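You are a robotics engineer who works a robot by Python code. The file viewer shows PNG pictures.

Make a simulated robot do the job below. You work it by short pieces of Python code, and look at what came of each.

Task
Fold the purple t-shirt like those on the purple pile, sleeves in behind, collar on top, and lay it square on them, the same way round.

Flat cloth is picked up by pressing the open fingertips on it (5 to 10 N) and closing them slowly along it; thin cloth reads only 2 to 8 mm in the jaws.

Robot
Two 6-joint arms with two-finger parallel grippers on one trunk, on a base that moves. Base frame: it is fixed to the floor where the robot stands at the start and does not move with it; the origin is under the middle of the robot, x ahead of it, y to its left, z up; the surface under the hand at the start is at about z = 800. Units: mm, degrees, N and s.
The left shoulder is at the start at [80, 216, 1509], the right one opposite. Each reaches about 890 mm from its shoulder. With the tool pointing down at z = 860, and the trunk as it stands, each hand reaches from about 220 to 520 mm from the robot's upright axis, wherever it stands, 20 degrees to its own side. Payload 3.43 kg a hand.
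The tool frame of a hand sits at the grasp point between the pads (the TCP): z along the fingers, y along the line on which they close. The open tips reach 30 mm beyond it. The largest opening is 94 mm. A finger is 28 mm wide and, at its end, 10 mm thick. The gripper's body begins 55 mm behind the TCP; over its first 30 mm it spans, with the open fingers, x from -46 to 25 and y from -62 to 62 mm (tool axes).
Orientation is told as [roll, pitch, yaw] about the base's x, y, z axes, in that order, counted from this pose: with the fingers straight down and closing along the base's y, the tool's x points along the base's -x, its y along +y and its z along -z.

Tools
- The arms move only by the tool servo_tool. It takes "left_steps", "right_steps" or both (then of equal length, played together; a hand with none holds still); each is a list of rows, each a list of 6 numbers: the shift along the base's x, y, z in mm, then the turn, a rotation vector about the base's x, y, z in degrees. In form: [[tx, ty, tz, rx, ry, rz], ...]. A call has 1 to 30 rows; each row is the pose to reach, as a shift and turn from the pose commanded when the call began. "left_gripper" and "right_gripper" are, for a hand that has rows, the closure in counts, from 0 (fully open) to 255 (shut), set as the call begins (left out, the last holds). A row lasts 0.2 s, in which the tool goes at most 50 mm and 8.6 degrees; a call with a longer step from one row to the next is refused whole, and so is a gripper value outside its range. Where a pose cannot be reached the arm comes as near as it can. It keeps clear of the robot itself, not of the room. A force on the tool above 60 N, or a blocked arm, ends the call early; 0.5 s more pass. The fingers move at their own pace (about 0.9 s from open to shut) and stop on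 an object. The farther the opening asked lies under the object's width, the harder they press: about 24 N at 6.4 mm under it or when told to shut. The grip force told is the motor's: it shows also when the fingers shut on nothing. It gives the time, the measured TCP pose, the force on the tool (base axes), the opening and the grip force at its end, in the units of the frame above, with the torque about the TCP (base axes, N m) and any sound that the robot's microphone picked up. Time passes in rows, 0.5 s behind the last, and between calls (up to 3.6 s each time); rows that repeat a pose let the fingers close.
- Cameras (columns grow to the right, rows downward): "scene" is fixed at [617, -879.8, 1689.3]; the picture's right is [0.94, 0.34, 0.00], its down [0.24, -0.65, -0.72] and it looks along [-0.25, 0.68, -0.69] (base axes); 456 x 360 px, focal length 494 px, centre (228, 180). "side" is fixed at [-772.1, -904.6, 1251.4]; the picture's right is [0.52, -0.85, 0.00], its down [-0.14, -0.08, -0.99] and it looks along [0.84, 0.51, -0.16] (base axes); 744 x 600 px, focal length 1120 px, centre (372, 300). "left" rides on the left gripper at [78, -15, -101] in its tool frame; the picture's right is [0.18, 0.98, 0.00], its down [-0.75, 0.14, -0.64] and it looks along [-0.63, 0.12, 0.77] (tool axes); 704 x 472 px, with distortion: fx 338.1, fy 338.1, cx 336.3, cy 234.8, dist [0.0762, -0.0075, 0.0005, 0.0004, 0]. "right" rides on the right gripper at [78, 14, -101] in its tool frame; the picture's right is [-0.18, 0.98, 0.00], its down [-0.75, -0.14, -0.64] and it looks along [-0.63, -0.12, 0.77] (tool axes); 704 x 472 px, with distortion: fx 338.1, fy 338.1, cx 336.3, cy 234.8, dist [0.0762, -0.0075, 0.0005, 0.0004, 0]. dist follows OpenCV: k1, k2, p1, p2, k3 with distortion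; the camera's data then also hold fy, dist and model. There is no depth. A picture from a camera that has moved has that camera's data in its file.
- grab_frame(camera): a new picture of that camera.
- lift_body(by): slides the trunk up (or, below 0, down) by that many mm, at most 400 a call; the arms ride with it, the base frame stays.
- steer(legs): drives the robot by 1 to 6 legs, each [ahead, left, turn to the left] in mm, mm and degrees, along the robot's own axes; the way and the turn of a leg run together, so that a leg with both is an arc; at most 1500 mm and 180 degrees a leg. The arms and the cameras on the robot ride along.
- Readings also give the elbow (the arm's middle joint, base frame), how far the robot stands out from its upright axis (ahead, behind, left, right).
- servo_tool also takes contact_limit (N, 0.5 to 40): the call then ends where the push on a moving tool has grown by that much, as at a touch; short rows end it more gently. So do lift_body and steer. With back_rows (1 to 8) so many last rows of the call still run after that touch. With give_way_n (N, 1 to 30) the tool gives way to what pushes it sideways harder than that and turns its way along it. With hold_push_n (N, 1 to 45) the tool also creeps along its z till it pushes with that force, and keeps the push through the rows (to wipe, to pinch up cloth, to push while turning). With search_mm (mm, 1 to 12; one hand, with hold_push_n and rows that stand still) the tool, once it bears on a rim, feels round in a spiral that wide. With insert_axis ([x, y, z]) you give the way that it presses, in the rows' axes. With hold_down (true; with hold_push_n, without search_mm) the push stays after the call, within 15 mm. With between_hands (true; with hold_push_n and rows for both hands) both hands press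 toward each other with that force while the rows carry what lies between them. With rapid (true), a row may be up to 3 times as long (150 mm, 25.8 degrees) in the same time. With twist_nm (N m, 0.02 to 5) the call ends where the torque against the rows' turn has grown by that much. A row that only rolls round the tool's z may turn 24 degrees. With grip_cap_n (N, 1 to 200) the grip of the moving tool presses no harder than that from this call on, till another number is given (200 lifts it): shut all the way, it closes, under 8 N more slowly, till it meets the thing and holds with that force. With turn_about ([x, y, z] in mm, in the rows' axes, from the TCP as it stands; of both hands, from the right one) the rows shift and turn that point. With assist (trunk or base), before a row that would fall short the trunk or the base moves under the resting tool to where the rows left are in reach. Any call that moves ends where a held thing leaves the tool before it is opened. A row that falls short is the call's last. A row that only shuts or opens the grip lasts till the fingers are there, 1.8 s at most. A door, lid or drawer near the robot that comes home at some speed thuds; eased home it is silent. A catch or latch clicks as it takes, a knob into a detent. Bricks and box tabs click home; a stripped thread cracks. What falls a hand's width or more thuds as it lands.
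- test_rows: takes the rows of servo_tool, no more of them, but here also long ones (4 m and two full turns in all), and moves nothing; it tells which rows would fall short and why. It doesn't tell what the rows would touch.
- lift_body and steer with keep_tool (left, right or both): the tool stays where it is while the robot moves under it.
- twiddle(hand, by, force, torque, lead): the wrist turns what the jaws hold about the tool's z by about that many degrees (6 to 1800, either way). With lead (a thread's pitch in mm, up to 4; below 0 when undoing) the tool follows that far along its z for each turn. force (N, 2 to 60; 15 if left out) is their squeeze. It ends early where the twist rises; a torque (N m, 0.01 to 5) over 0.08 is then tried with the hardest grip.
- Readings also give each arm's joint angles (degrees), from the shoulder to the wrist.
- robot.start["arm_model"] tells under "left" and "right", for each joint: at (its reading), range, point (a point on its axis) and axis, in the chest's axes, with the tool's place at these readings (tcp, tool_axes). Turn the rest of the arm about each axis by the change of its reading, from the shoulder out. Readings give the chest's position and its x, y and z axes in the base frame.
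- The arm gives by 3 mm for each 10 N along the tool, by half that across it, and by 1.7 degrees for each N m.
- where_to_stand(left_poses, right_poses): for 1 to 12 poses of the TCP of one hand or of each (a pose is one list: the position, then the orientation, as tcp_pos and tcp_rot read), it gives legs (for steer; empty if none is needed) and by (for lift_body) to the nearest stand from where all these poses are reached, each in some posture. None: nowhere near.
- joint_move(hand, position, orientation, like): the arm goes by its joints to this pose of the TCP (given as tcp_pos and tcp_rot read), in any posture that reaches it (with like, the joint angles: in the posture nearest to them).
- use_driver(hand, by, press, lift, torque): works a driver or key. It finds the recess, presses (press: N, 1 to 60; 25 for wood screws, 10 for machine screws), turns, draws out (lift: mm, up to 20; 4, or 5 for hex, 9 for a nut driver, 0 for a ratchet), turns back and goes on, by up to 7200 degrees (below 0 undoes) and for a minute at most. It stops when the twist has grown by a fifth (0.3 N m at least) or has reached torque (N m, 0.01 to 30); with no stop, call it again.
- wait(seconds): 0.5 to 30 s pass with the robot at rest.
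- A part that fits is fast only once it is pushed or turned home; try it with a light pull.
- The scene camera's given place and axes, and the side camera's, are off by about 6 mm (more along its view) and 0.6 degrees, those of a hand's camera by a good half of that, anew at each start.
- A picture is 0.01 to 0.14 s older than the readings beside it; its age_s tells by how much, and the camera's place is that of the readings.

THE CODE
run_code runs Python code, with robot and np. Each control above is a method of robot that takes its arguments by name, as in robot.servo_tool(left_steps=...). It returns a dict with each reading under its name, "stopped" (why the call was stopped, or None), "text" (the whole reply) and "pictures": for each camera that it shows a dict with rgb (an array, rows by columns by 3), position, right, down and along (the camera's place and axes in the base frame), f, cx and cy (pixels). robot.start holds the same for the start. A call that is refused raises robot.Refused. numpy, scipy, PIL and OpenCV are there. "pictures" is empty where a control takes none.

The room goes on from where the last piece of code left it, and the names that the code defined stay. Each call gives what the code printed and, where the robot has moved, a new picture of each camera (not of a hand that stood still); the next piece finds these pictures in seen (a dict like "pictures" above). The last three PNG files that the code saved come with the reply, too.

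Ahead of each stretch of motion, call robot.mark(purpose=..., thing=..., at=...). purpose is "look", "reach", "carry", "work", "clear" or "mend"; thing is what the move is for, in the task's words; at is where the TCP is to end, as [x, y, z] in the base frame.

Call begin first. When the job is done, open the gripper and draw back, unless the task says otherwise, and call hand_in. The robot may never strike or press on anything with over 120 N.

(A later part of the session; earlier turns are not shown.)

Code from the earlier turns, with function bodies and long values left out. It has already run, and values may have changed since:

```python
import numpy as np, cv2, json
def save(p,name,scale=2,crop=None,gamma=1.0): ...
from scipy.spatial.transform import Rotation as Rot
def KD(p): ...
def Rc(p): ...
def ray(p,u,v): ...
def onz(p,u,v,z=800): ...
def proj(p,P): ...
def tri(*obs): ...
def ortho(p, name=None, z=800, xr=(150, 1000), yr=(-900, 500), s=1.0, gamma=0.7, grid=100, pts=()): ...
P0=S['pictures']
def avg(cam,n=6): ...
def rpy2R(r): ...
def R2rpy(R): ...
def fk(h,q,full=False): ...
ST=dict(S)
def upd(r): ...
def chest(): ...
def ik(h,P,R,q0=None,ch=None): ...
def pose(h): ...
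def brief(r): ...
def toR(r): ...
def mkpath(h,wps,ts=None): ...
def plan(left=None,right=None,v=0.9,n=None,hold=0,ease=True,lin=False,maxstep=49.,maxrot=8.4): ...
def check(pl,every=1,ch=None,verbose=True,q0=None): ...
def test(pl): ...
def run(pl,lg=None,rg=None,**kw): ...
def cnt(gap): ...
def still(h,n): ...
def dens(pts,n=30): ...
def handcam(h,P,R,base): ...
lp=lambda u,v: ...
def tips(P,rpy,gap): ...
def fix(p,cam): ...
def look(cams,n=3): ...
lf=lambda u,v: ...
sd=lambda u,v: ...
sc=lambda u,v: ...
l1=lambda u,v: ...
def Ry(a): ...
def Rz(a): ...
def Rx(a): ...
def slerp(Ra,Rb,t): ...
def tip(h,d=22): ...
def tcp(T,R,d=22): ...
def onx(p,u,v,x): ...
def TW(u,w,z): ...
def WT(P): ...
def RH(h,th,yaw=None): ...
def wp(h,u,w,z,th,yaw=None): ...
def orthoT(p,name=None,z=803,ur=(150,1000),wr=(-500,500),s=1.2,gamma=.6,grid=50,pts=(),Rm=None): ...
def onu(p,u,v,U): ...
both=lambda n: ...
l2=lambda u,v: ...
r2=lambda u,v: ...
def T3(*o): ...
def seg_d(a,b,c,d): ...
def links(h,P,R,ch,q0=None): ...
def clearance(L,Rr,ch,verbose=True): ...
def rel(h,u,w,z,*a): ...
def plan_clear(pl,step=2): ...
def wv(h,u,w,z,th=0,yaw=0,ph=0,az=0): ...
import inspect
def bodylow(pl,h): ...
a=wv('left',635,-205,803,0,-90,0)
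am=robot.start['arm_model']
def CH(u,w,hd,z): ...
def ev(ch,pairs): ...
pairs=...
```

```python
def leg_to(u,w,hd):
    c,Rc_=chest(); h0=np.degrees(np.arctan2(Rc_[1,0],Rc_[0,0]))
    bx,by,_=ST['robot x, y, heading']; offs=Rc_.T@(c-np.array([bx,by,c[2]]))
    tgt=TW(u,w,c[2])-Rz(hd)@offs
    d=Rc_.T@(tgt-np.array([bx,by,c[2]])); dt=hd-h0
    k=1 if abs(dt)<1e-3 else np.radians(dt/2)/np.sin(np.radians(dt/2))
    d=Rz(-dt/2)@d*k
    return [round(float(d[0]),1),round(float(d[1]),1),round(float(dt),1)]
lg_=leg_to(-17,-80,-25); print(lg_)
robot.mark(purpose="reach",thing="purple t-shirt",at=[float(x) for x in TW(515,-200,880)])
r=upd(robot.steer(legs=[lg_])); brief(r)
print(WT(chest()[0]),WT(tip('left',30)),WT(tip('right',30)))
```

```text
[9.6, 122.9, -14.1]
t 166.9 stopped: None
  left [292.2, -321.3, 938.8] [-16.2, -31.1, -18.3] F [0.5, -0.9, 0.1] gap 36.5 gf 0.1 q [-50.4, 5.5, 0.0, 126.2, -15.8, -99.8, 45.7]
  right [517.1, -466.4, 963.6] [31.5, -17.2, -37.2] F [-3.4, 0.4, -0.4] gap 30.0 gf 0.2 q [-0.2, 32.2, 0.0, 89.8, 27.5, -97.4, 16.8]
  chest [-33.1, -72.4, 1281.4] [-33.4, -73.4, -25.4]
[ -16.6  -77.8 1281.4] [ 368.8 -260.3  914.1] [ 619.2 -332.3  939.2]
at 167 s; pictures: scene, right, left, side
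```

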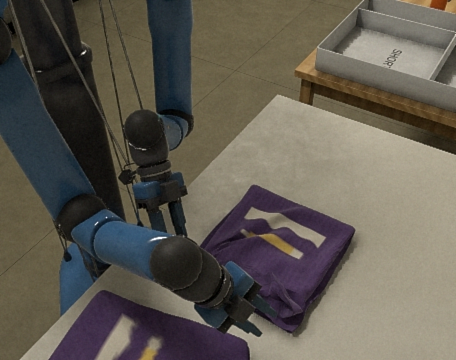

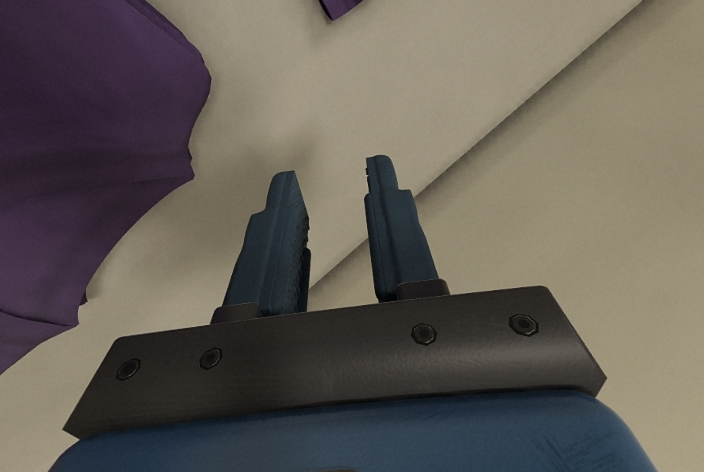

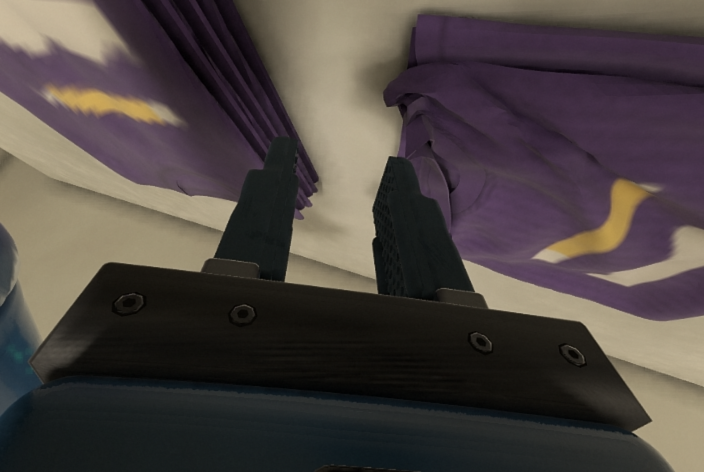

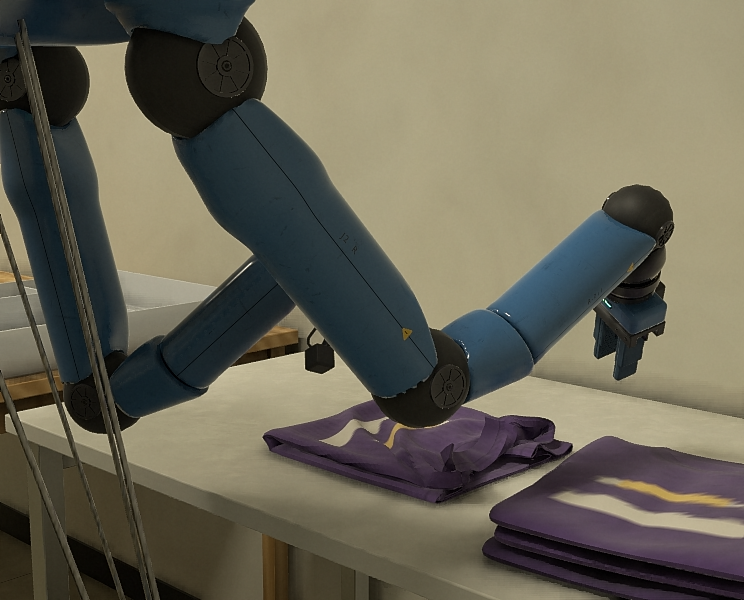

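```python
def rowposes(pl,h):
    P0_,R0_=pose(h)
    return [(P0_+np.array(r[:3]),Rot.from_rotvec(np.radians(r[3:])).as_matrix()@R0_) for r in pl[h+'_steps']]
def elbows(pl,h,ch=None):
    ch=ch or chest(); q=np.array(ST[h+'_joint angles']); out=[]
    for P,R in rowposes(pl,h):
        q,e,A=links(h,P,R,ch,q); out.append(np.round(A[0][2]).astype(int).tolist())
    return out
pl=plan(left=[wv('left',420,-170,915,26,-25,-14),wv('left',510,-115,912,18,-60,-13),wv('left',608,-130,895,8,-90,-12)],
        right=[wv('right',560,-335,935,20,-25,22),wv('right',460,-285,915,20,-60,10),wv('right',398,-190,880,18,-90,0)],v=.9)
check(pl); plan_clear(pl,1); print(elbows(pl,'right')); print(elbows(pl,'left'))
t_=robot.test_rows(**pl); print(t_['text'][:500])
```

```text
left rows 13 max err 0.0 at 0 qend [  -9.9   30.5    0.    91.1    8.3 -109.2  -62.8] max dq 11.0
right rows 13 max err 0.0 at 0 qend [ -33.2    5.     0.   125.8   -6.7 -113.7  106.7] max dq 10.0
clearances [63, 102, 135, 126, 116, 108, 102, 99, 103, 90, 66, 45, 36]
[[146, -397, 992], [139, -395, 987], [131, -391, 980], [117, -382, 970], [100, -369, 958], [84, -356, 949], [69, -343, 941], [56, -330, 935], [42, -319, 931], [29, -309, 927], [20, -300, 925], [15, -294, 924], [14, -292, 924]]
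[[150, 24, 923], [153, 34, 922], [159, 36, 922], [168, 33, 923], [178, 30, 925], [191, 24, 928], [205, 18, 932], [222, 9, 938], [242, 1, 946], [263, -10, 956], [284, -22, 970], [300, -32, 982], [307, -36, 988]]
every row is in reach
at 167 s; pictures: scene, side
```

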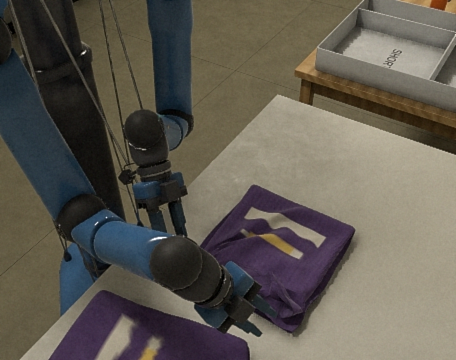

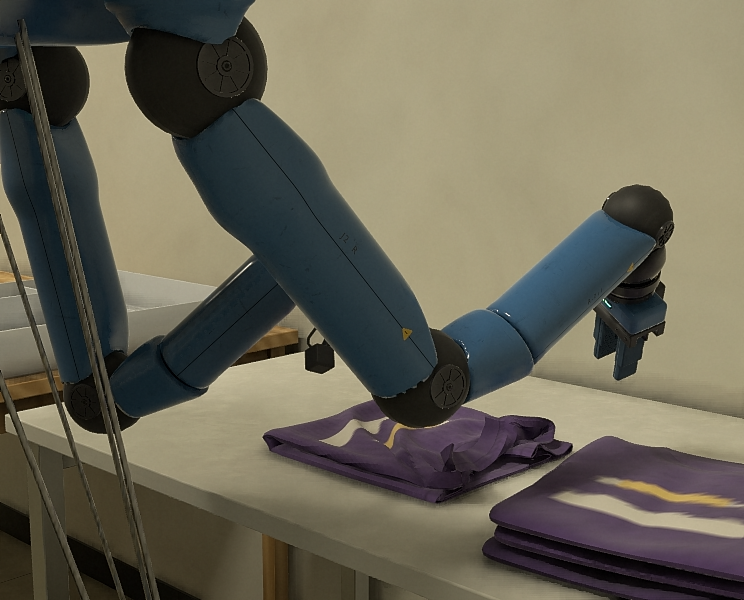

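```python
robot.mark(purpose="reach",thing="purple t-shirt shoulders",at=[float(x) for x in TW(503,-160,915)])
r=run(pl,lg=cnt(66),rg=cnt(66))
L=look(['scene','side','left','right'],4)
save(L['left'],'l1.png',2,gamma=0.6)
save(L['right'],'r1.png',2,gamma=0.6)
save(L['scene'],'s2.png',5,crop=(150,160,380,360),gamma=0.6)
```

```text
t 170.4 stopped: None
  left [562.3, -251.9, 924.3] [7.9, -11.9, -102.4] F [0.3, 0.7, 0.0] gap 66.5 gf 0.1 q [-10.0, 30.5, 0.0, 91.1, 8.2, -109.4, -62.6]
  right [338.8, -269.9, 909.2] [18.2, -0.2, -102.4] F [-1.7, 0.1, -0.9] gap 66.0 gf 0.1 q [-33.4, 5.1, 0.0, 125.9, -7.0, -113.7, 106.5]
  chest [-33.5, -72.5, 1281.4] [-33.5, -73.6, -25.4]
  wall 2.3
at 170 s; pictures: scene, right, left, side, l1.png, r1.png, s2.png
```

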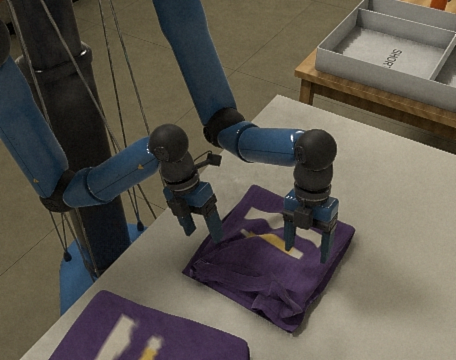

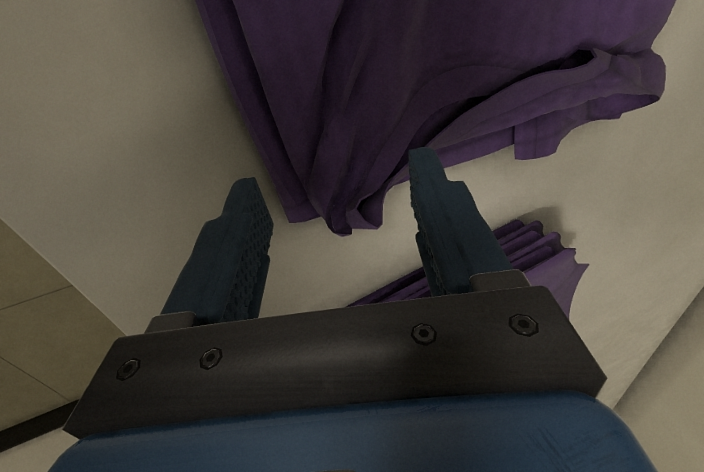

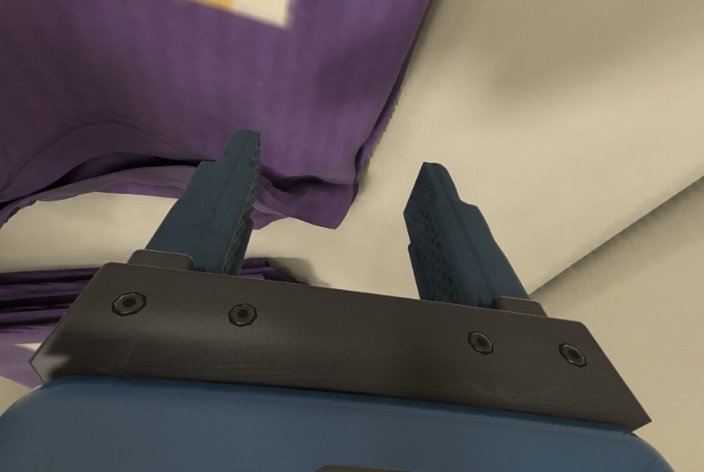

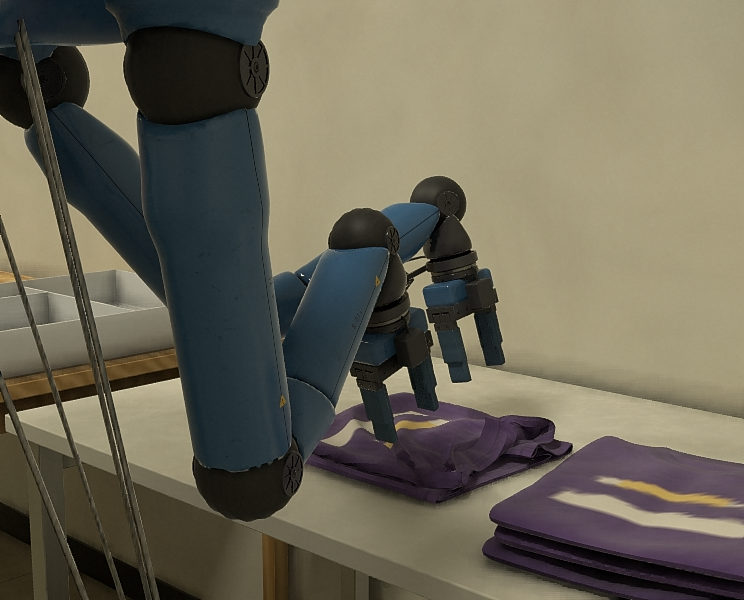

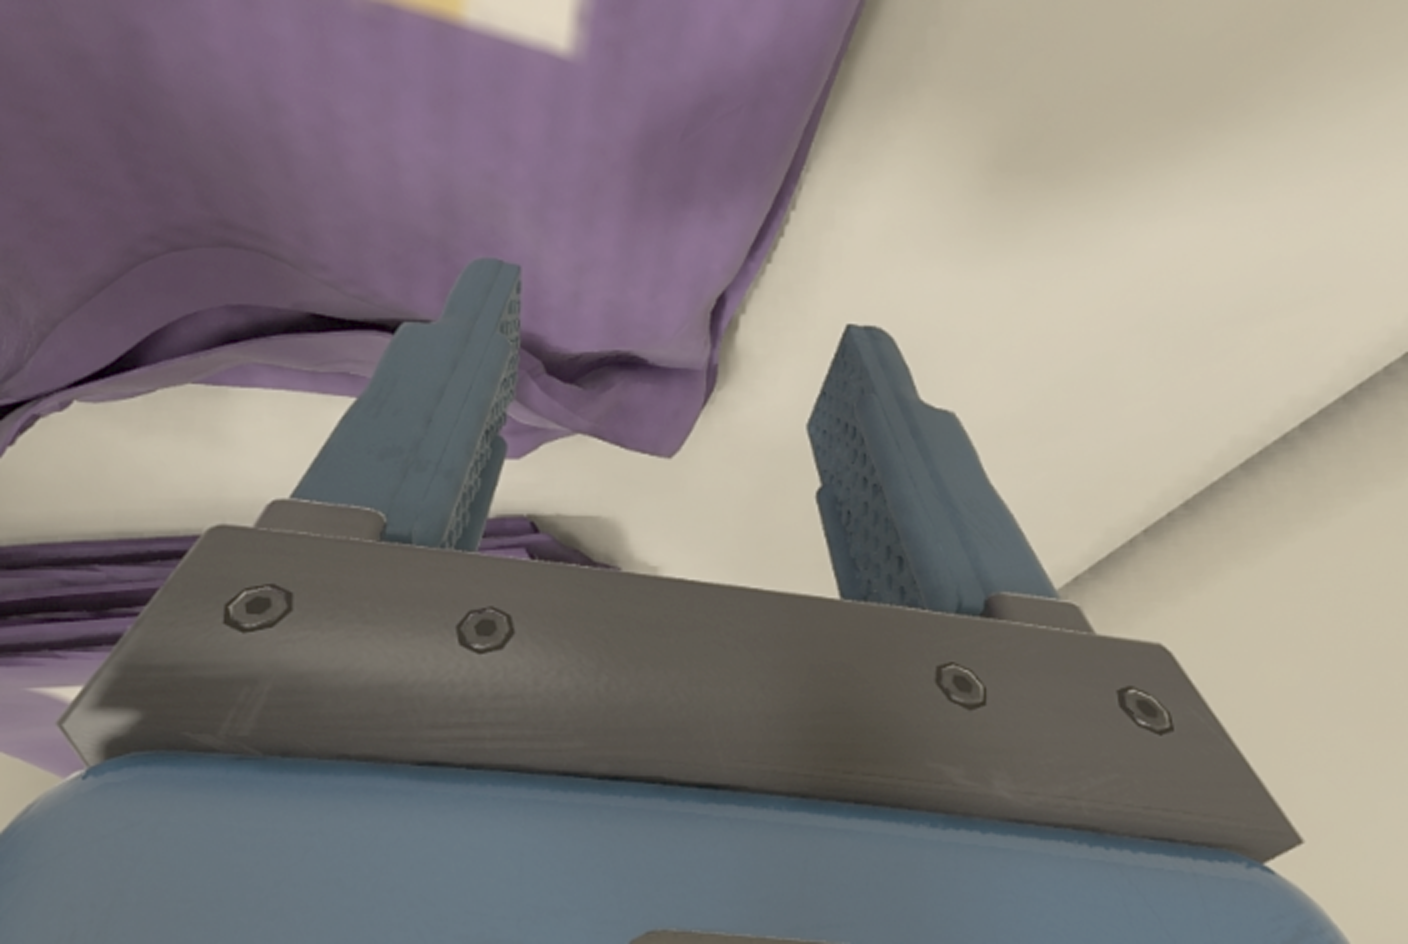

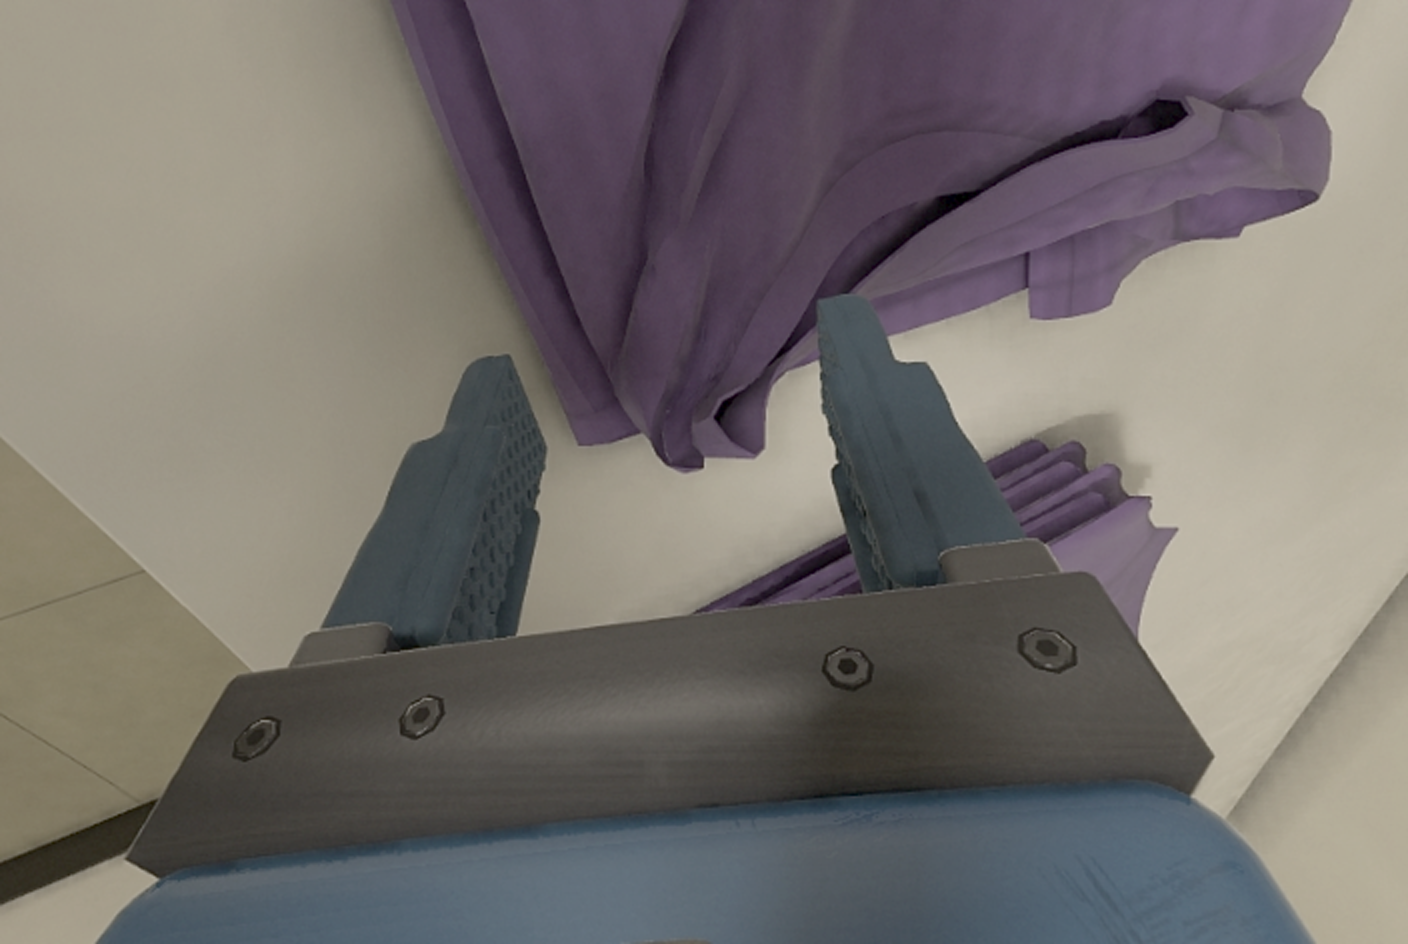

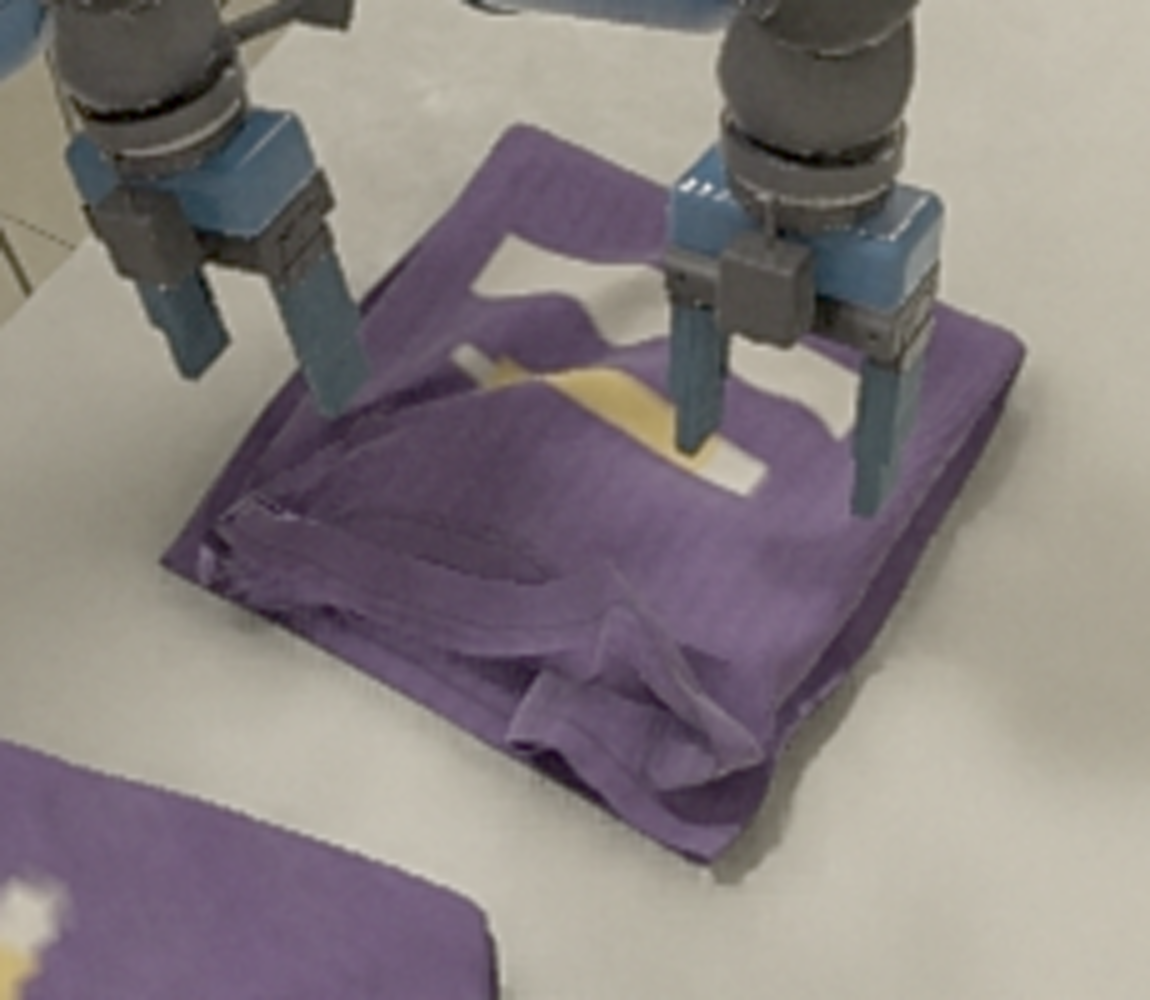

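```python
S,D,LL,RR=L['scene'],L['side'],L['left'],L['right']
def z5(x,y): return (150+x/5,160+y/5)
print('far neck',T3((S,*z5(615,565)),(RR,577.5,49),(D,486,418)))
print('near neck',T3((S,*z5(255,495)),(RR,357,207),(D,453,444)))
print('far shoulder',T3((S,*z5(765,755)),(RR,665,72),(LL,355,185)))
print('far hem corner',T3((S,*z5(708,862)),(LL,335,228),(D,572,450)))
print('near hem corner',T3((S,*z5(162,562)),(RR,290,222),(D,437,502)))
print('near shoulder corner',T3((S,*z5(205,555)),(RR,345,235)))
print('yellow peak',T3((S,*z5(600,372)),(D,400,422)))
orthoT(RR,'o1.png',z=812,ur=(340,700),wr=(-320,-100),s=3,grid=20,gamma=.55)
orthoT(LL,'o2.png',z=812,ur=(340,700),wr=(-320,-60),s=3,grid=20,gamma=.55)
orthoT(S,'o3.png',z=815,ur=(340,700),wr=(-320,100),s=2.5,grid=20,gamma=.55)
```

```text
far neck (array([ 555.8, -179.9,  852.1]), [4.0, 8.5, 6.2])
near neck (array([ 417.7, -231.6,  859.4]), [2.7, 9.6, 10.7])
far shoulder (array([ 645.1, -211.7,  824.6]), [3.6, 12.1, 10.5])
far hem corner (array([ 643.3, -258.3,  815. ]), [2.4, 2.2, 2.2])
near hem corner (array([ 376.9, -252.4,  809. ]), [2.1, 3.1, 2.8])
near shoulder corner (array([ 405.2, -254.7,  839.3]), [0.3, 0.3])
yellow peak (array([501.6, -84. , 844.3]), [1.0, 1.0])
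at 170 s; pictures: o1.png, o2.png, o3.png
```

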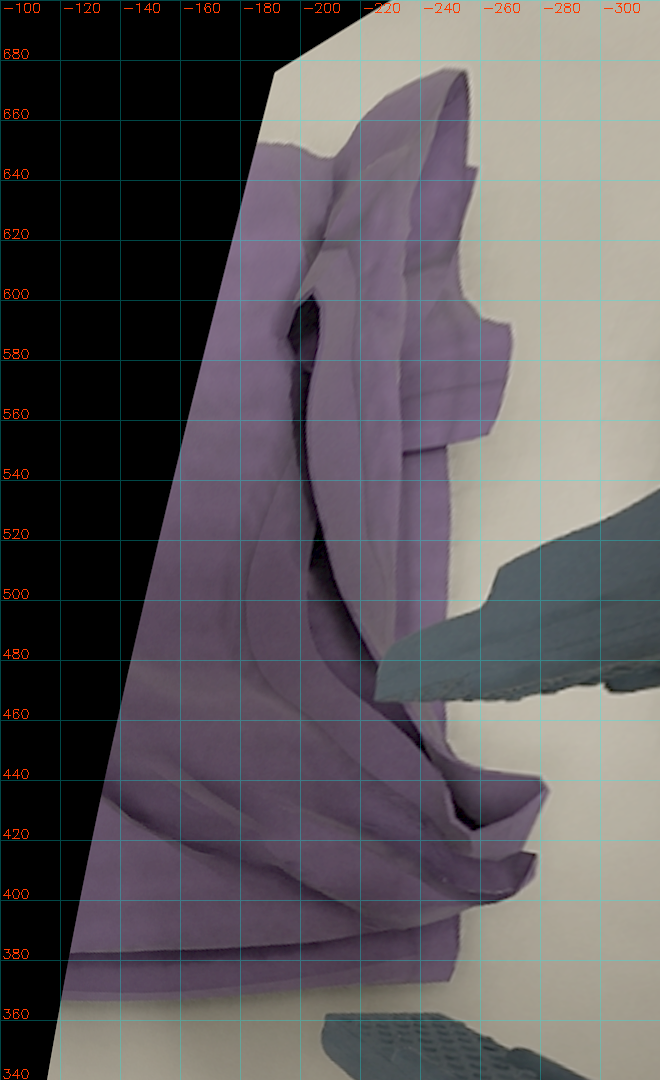

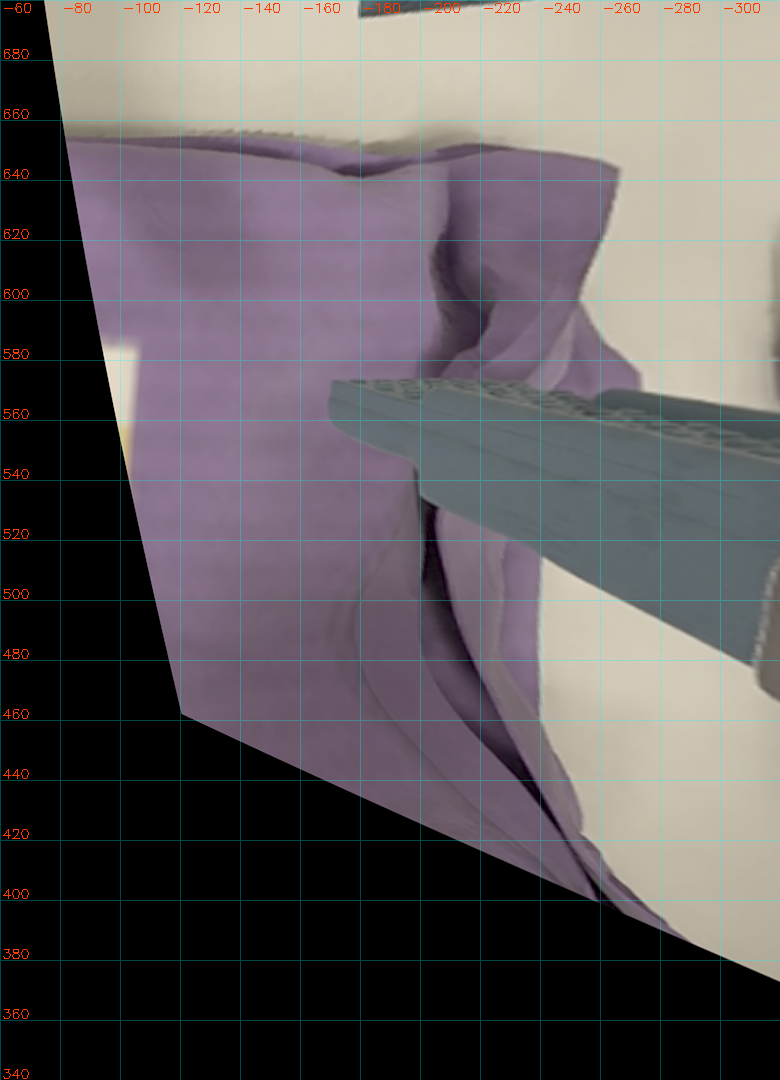

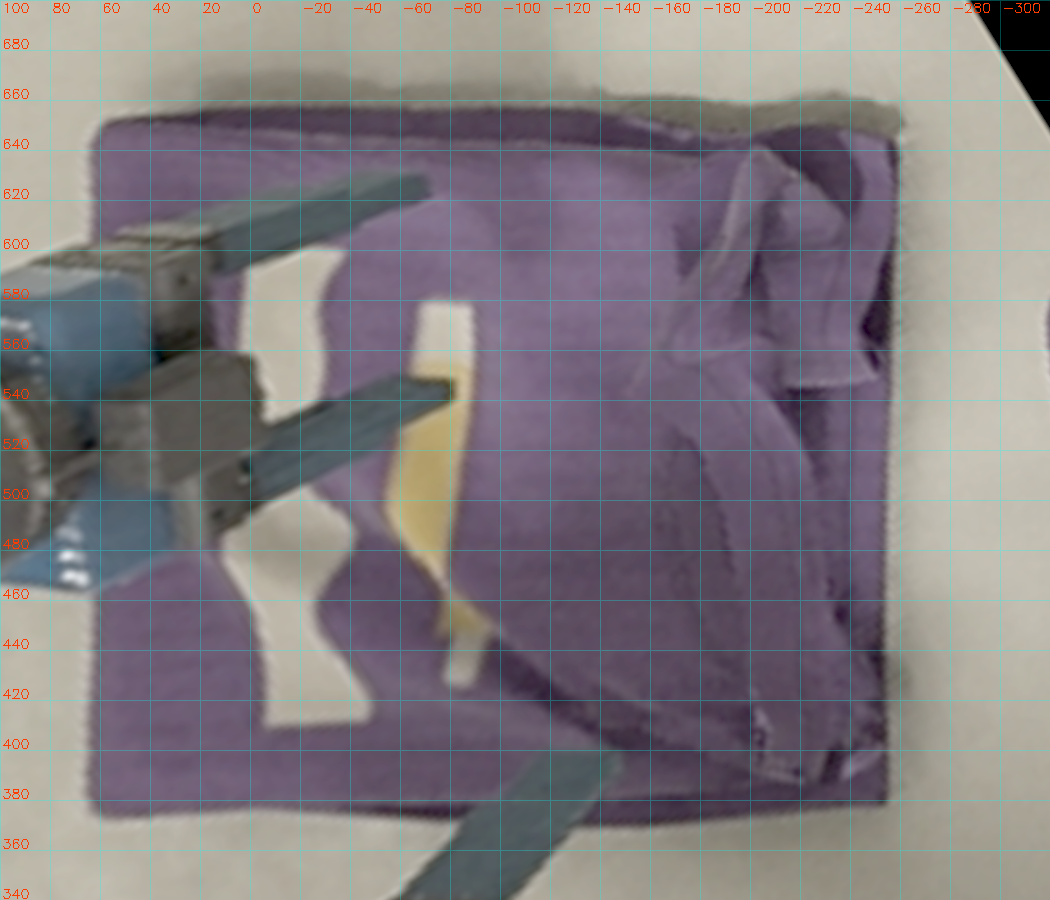

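```python
# inner finger is 38 mm inside the hand's centre
pl=plan(left=[wv('left',612,-135,840,5,-90,-4),wv('left',614,-175,822,4,-90,0),wv('left',614,-235,817,4,-90,4),wv('left',614,-288,815,4,-90,6)],
        right=[wv('right',394,-185,838,13,-90,6),wv('right',390,-210,815,8,-90,10),wv('right',383,-255,812,7,-90,12),wv('right',378,-298,810,7,-90,14)],v=.45)
check(pl); plan_clear(pl,1); print(elbows(pl,'right'))
def tips2(P,R,gap): 
    return [np.round(WT(P+R@np.array([x,s*(gap/2+5),30]))).astype(int).tolist() for s in(-1,1) for x in(-14,14)]
for h in('left','right'):
    for P,R in rowposes(pl,h)[::2]+rowposes(pl,h)[-1:]: print(h,tips2(P,R,66))
print(robot.test_rows(**pl)['text'][:300])
```

```text
left rows 11 max err 3.9 at 10 qend [-28.2  64.3   0.   12.5  -7.3 -77.  -47.5] max dq 22.0
right rows 11 max err 0.0 at 0 qend [  -4.7    0.9    0.   117.2   16.  -112.1   89.5] max dq 4.0
clearances [35, 33, 32, 34, 42, 48, 56, 68, 85, 106, 108]
[[13, -293, 924], [8, -295, 923], [4, -297, 922], [1, -300, 922], [-1, -304, 921], [-3, -307, 921], [-7, -309, 920], [-10, -311, 920], [-13, -314, 920], [-14, -316, 920], [-14, -317, 920]]
left [[571, -145, 884], [571, -117, 878], [646, -142, 893], [646, -115, 888]]
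left [[574, -148, 842], [574, -120, 839], [650, -147, 849], [650, -119, 846]]
left [[576, -185, 820], [576, -157, 820], [652, -185, 826], [652, -157, 825]]
left [[576, -230, 815], [576, -203, 816], [652, -231, 820], [652, -203, 821]]
left [[576, -277, 812], [576, -249, 814], [652, -278, 817], [652, -250, 820]]
left [[576, -302, 811], [576, -274, 814], [652, -302, 816], [652, -274, 819]]
left [[576, -302, 811], [576, -274, 814], [652, -302, 816], [652, -274, 819]]
right [[362, -203, 863], [362, -175, 863], [434, -203, 886], [434, -175, 886]]
right [[358, -198, 832], [358, -171, 834], [432, -200, 850], [432, -172, 852]]
right [[353, -220, 808], [353, -192, 813], [428, -222, 819], [428, -194, 824]]
right [[348, -253, 805], [348, -226, 811], [423, -255, 815], [423, -228, 820]]
right [[343, -290, 803], [343, -263, 810], [418, -292, 812], [418, -265, 819]]
right [[340, -310, 802], [340, -283, 809], [416, -313, 811], [416, -286, 818]]
right [[340, -310, 802], [340, -283, 809], [416, -313, 811], [416, -286, 818]]
left hand would fall short: row 11 (row 11: the arm is stretched; short by 6.0 mm and 0.0 degrees; the last pose is in reach with the trunk moved by -450.0 mm; with assist the robot looks for a place from which the rows are in reach)
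at 170 s; pictures: scene, side
```

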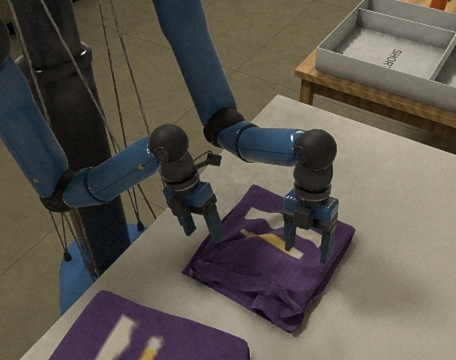

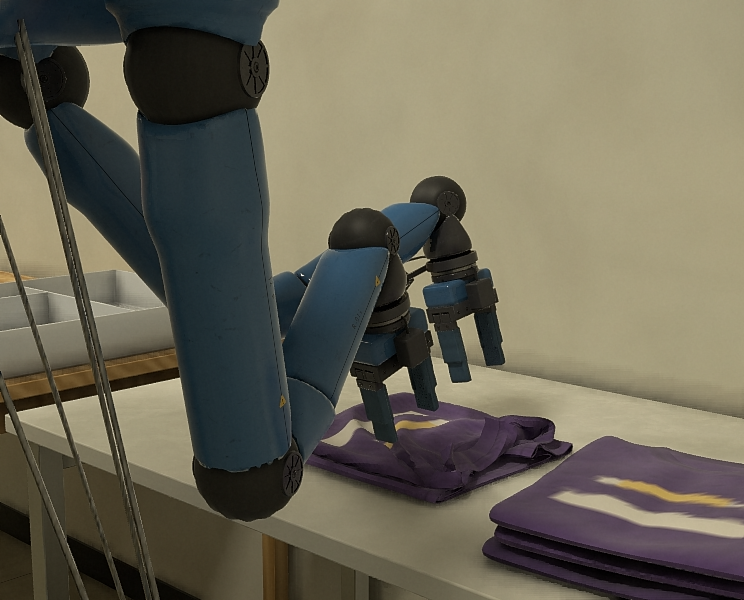

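```python
pl=plan(left=[wv('left',612,-135,840,5,-90,-4),wv('left',614,-175,822,5,-90,0),wv('left',614,-230,818,5,-90,1),wv('left',614,-278,817,6,-90,0),wv('left',616,-284,850,7,-90,-3),wv('left',622,-235,890,7,-90,-6)],
        right=[wv('right',394,-185,838,13,-90,6),wv('right',390,-210,817,8,-90,8),wv('right',383,-255,814,7,-90,9),wv('right',378,-294,813,7,-90,10),wv('right',380,-298,848,13,-90,6),wv('right',394,-245,885,19,-90,0)],v=.5)
check(pl); plan_clear(pl,1)
for h in('left','right'):
    print(h,[min(t[2] for t in tips2(P,R,66)) for P,R in rowposes(pl,h)])
tx=robot.test_rows(**pl)['text'];print(tx[:300])
if 'short' not in tx:
    robot.mark(purpose="work",thing="purple t-shirt collar",at=[float(x) for x in TW(508,-240,915)])
    r=run(pl)
    L=look(['scene','side','left','right'],3)
    save(L['left'],'l1.png',2,gamma=0.6)
    save(L['right'],'r1.png',2,gamma=0.6)
    save(L['scene'],'s2.png',5,crop=(150,160,380,360),gamma=0.6)
```

```text
left rows 14 max err 0.0 at 0 qend [ -20.9   42.9    0.    68.3    1.1 -102.1  -55.5] max dq 8.0
right rows 14 max err 0.0 at 0 qend [ -24.2    2.2    0.   130.1   -4.  -113.6   99.1] max dq 5.0
clearances [35, 33, 31, 33, 38, 48, 59, 73, 81, 73, 66, 52, 38, 32]
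left [878, 857, 837, 824, 818, 816, 814, 813, 814, 835, 854, 870, 880, 884]
right [862, 846, 829, 816, 809, 808, 807, 806, 807, 828, 847, 861, 870, 873]
every row is in reach
t 173.8 stopped: None
  left [553.6, -360.1, 919.4] [7.0, -6.0, -102.6] F [0.8, -0.6, -0.6] gap 66.5 gf 0.1 q [-20.9, 42.9, 0.0, 68.5, 1.1, -102.2, -55.5]
  right [322.4, -322.3, 913.6] [18.7, 0.1, -102.5] F [-3.2, 0.1, -0.5] gap 66.0 gf 0.0 q [-24.2, 2.5, 0.0, 130.0, -3.9, -114.0, 99.1]
  chest [-33.4, -72.7, 1281.4] [-33.5, -73.6, -25.4]
  wall 47.6
at 174 s; pictures: scene, right, left, side, l1.png, r1.png, s2.png
```

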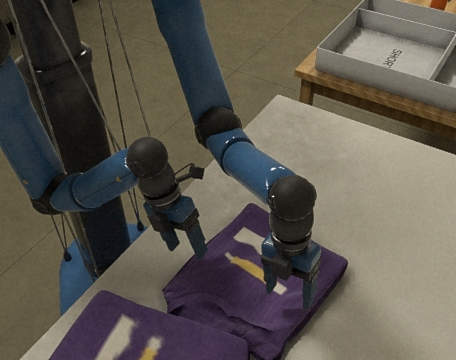

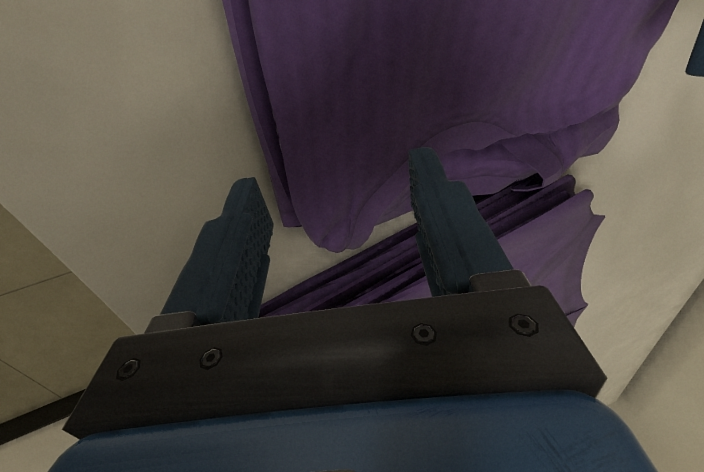

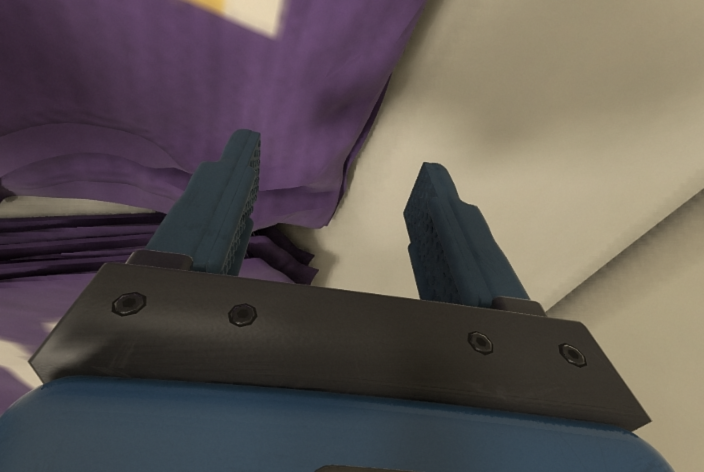

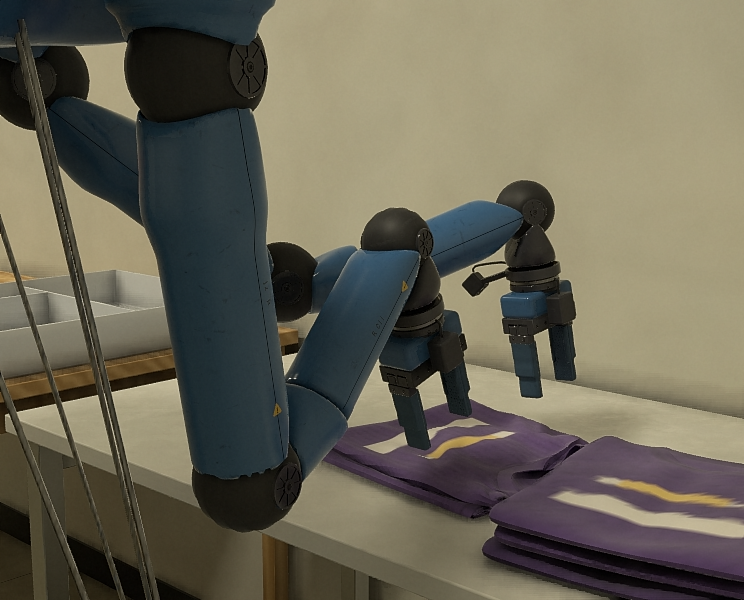

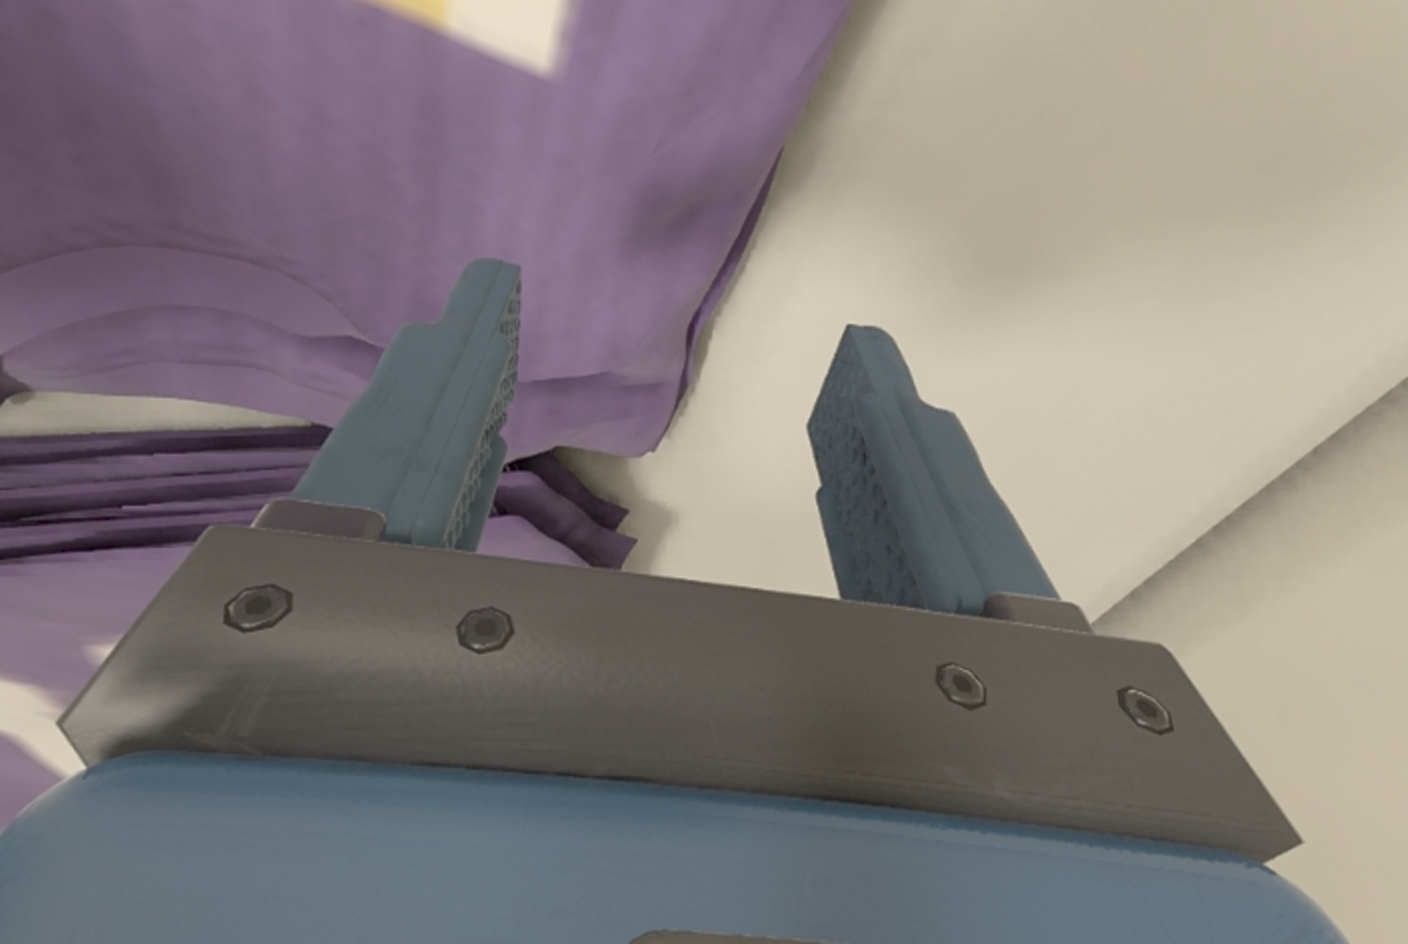

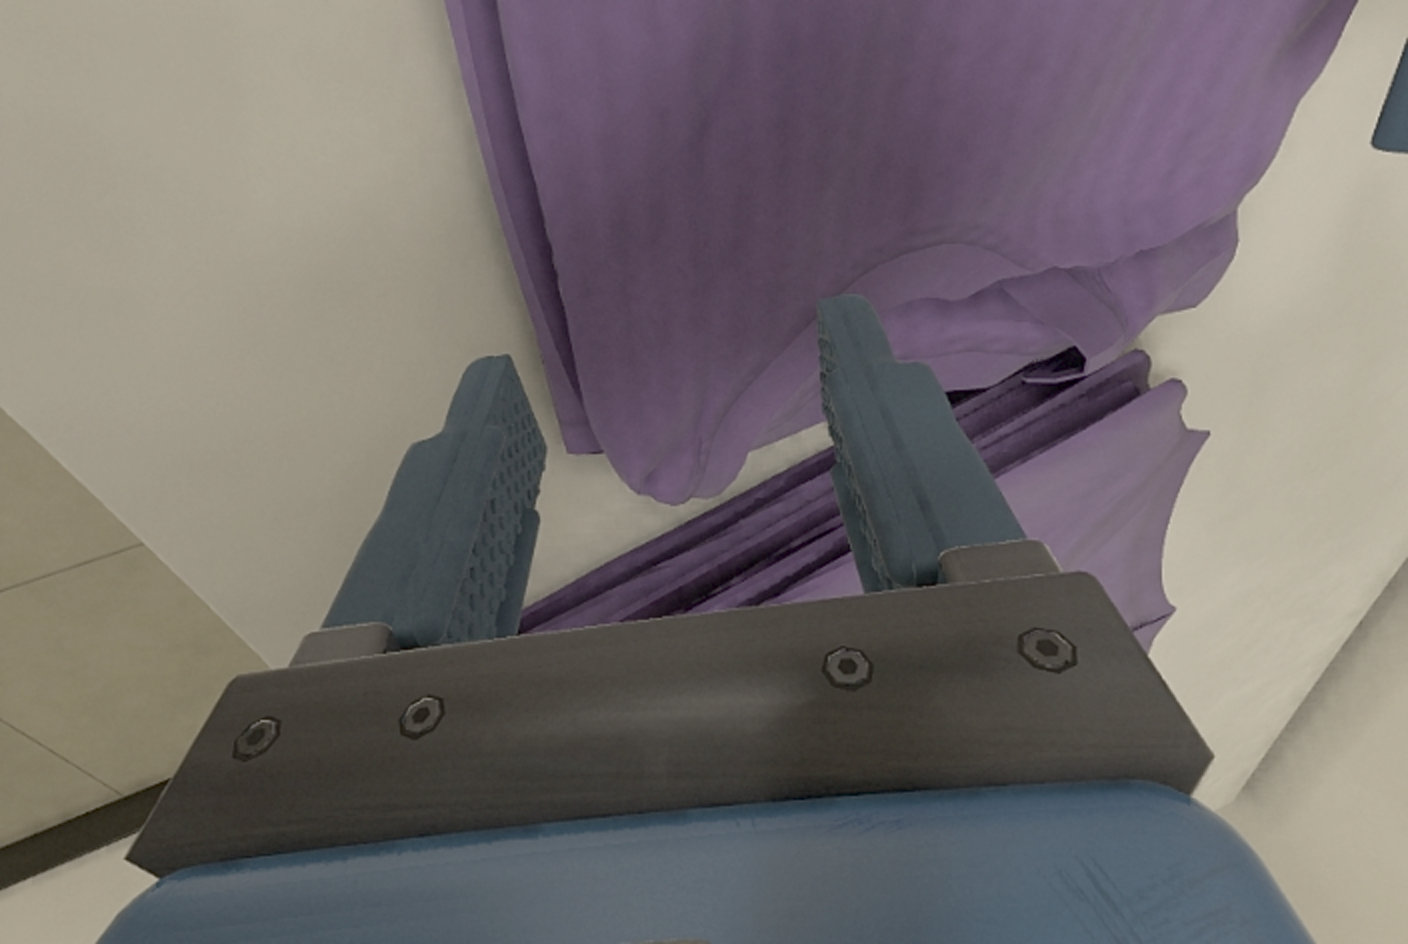

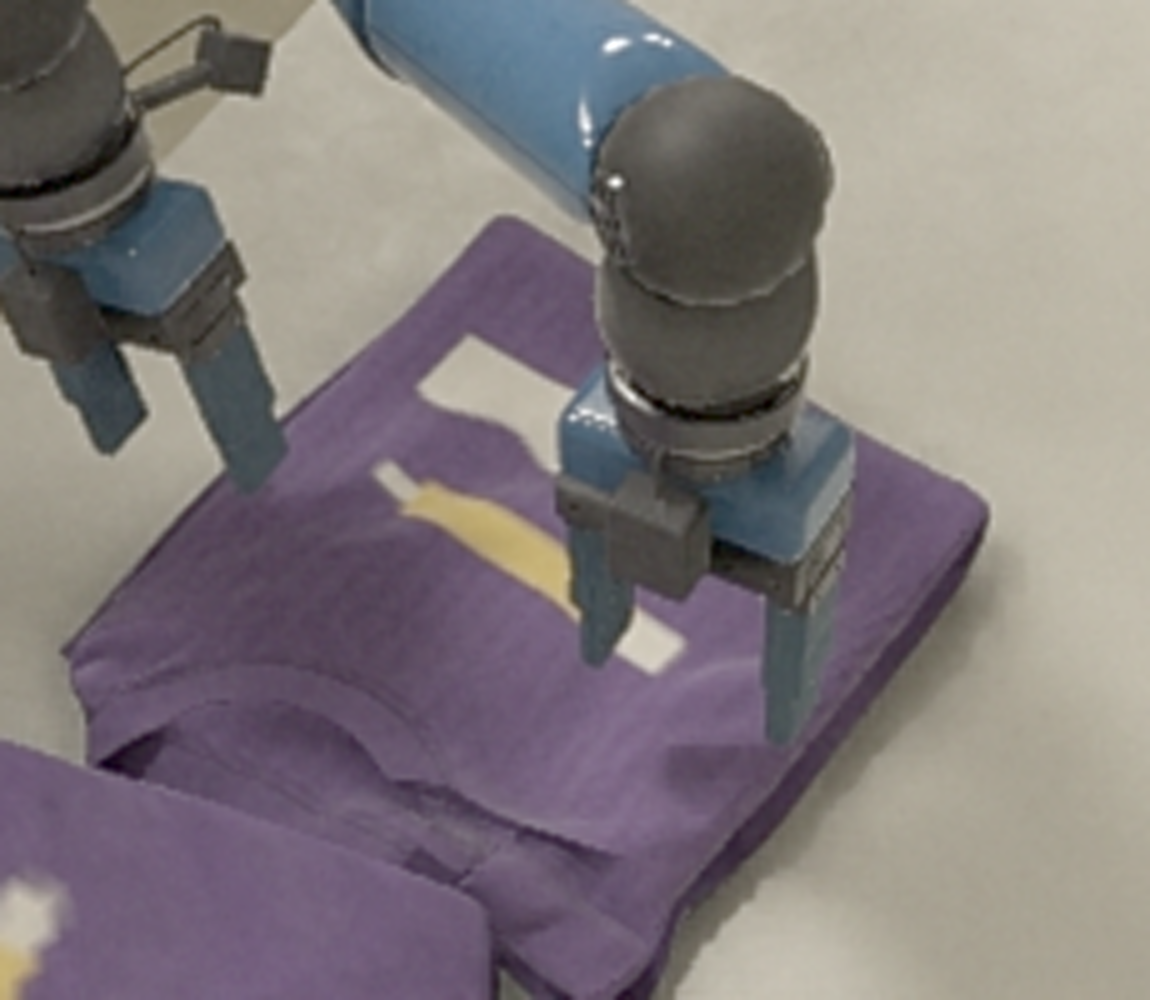

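```python
S,D,LL,RR=L['scene'],L['side'],L['left'],L['right']
orthoT(RR,'o1.png',z=815,ur=(320,680),wr=(-400,-160),s=3.2,grid=20,gamma=.55)
orthoT(LL,'o2.png',z=815,ur=(320,680),wr=(-400,-120),s=3.2,grid=20,gamma=.55)
orthoT(S,'o3.png',z=815,ur=(320,700),wr=(-400,60),s=2.5,grid=20,gamma=.55)
a=P0['sidec']['rgb'].astype(float); b=D['rgb'].astype(float)
print('pile diff side',np.abs(a[480:590,520:740]-b[480:590,520:740]).mean())
```

```text
pile diff side 3.1761707988980716
at 174 s; pictures: o1.png, o2.png, o3.png
```

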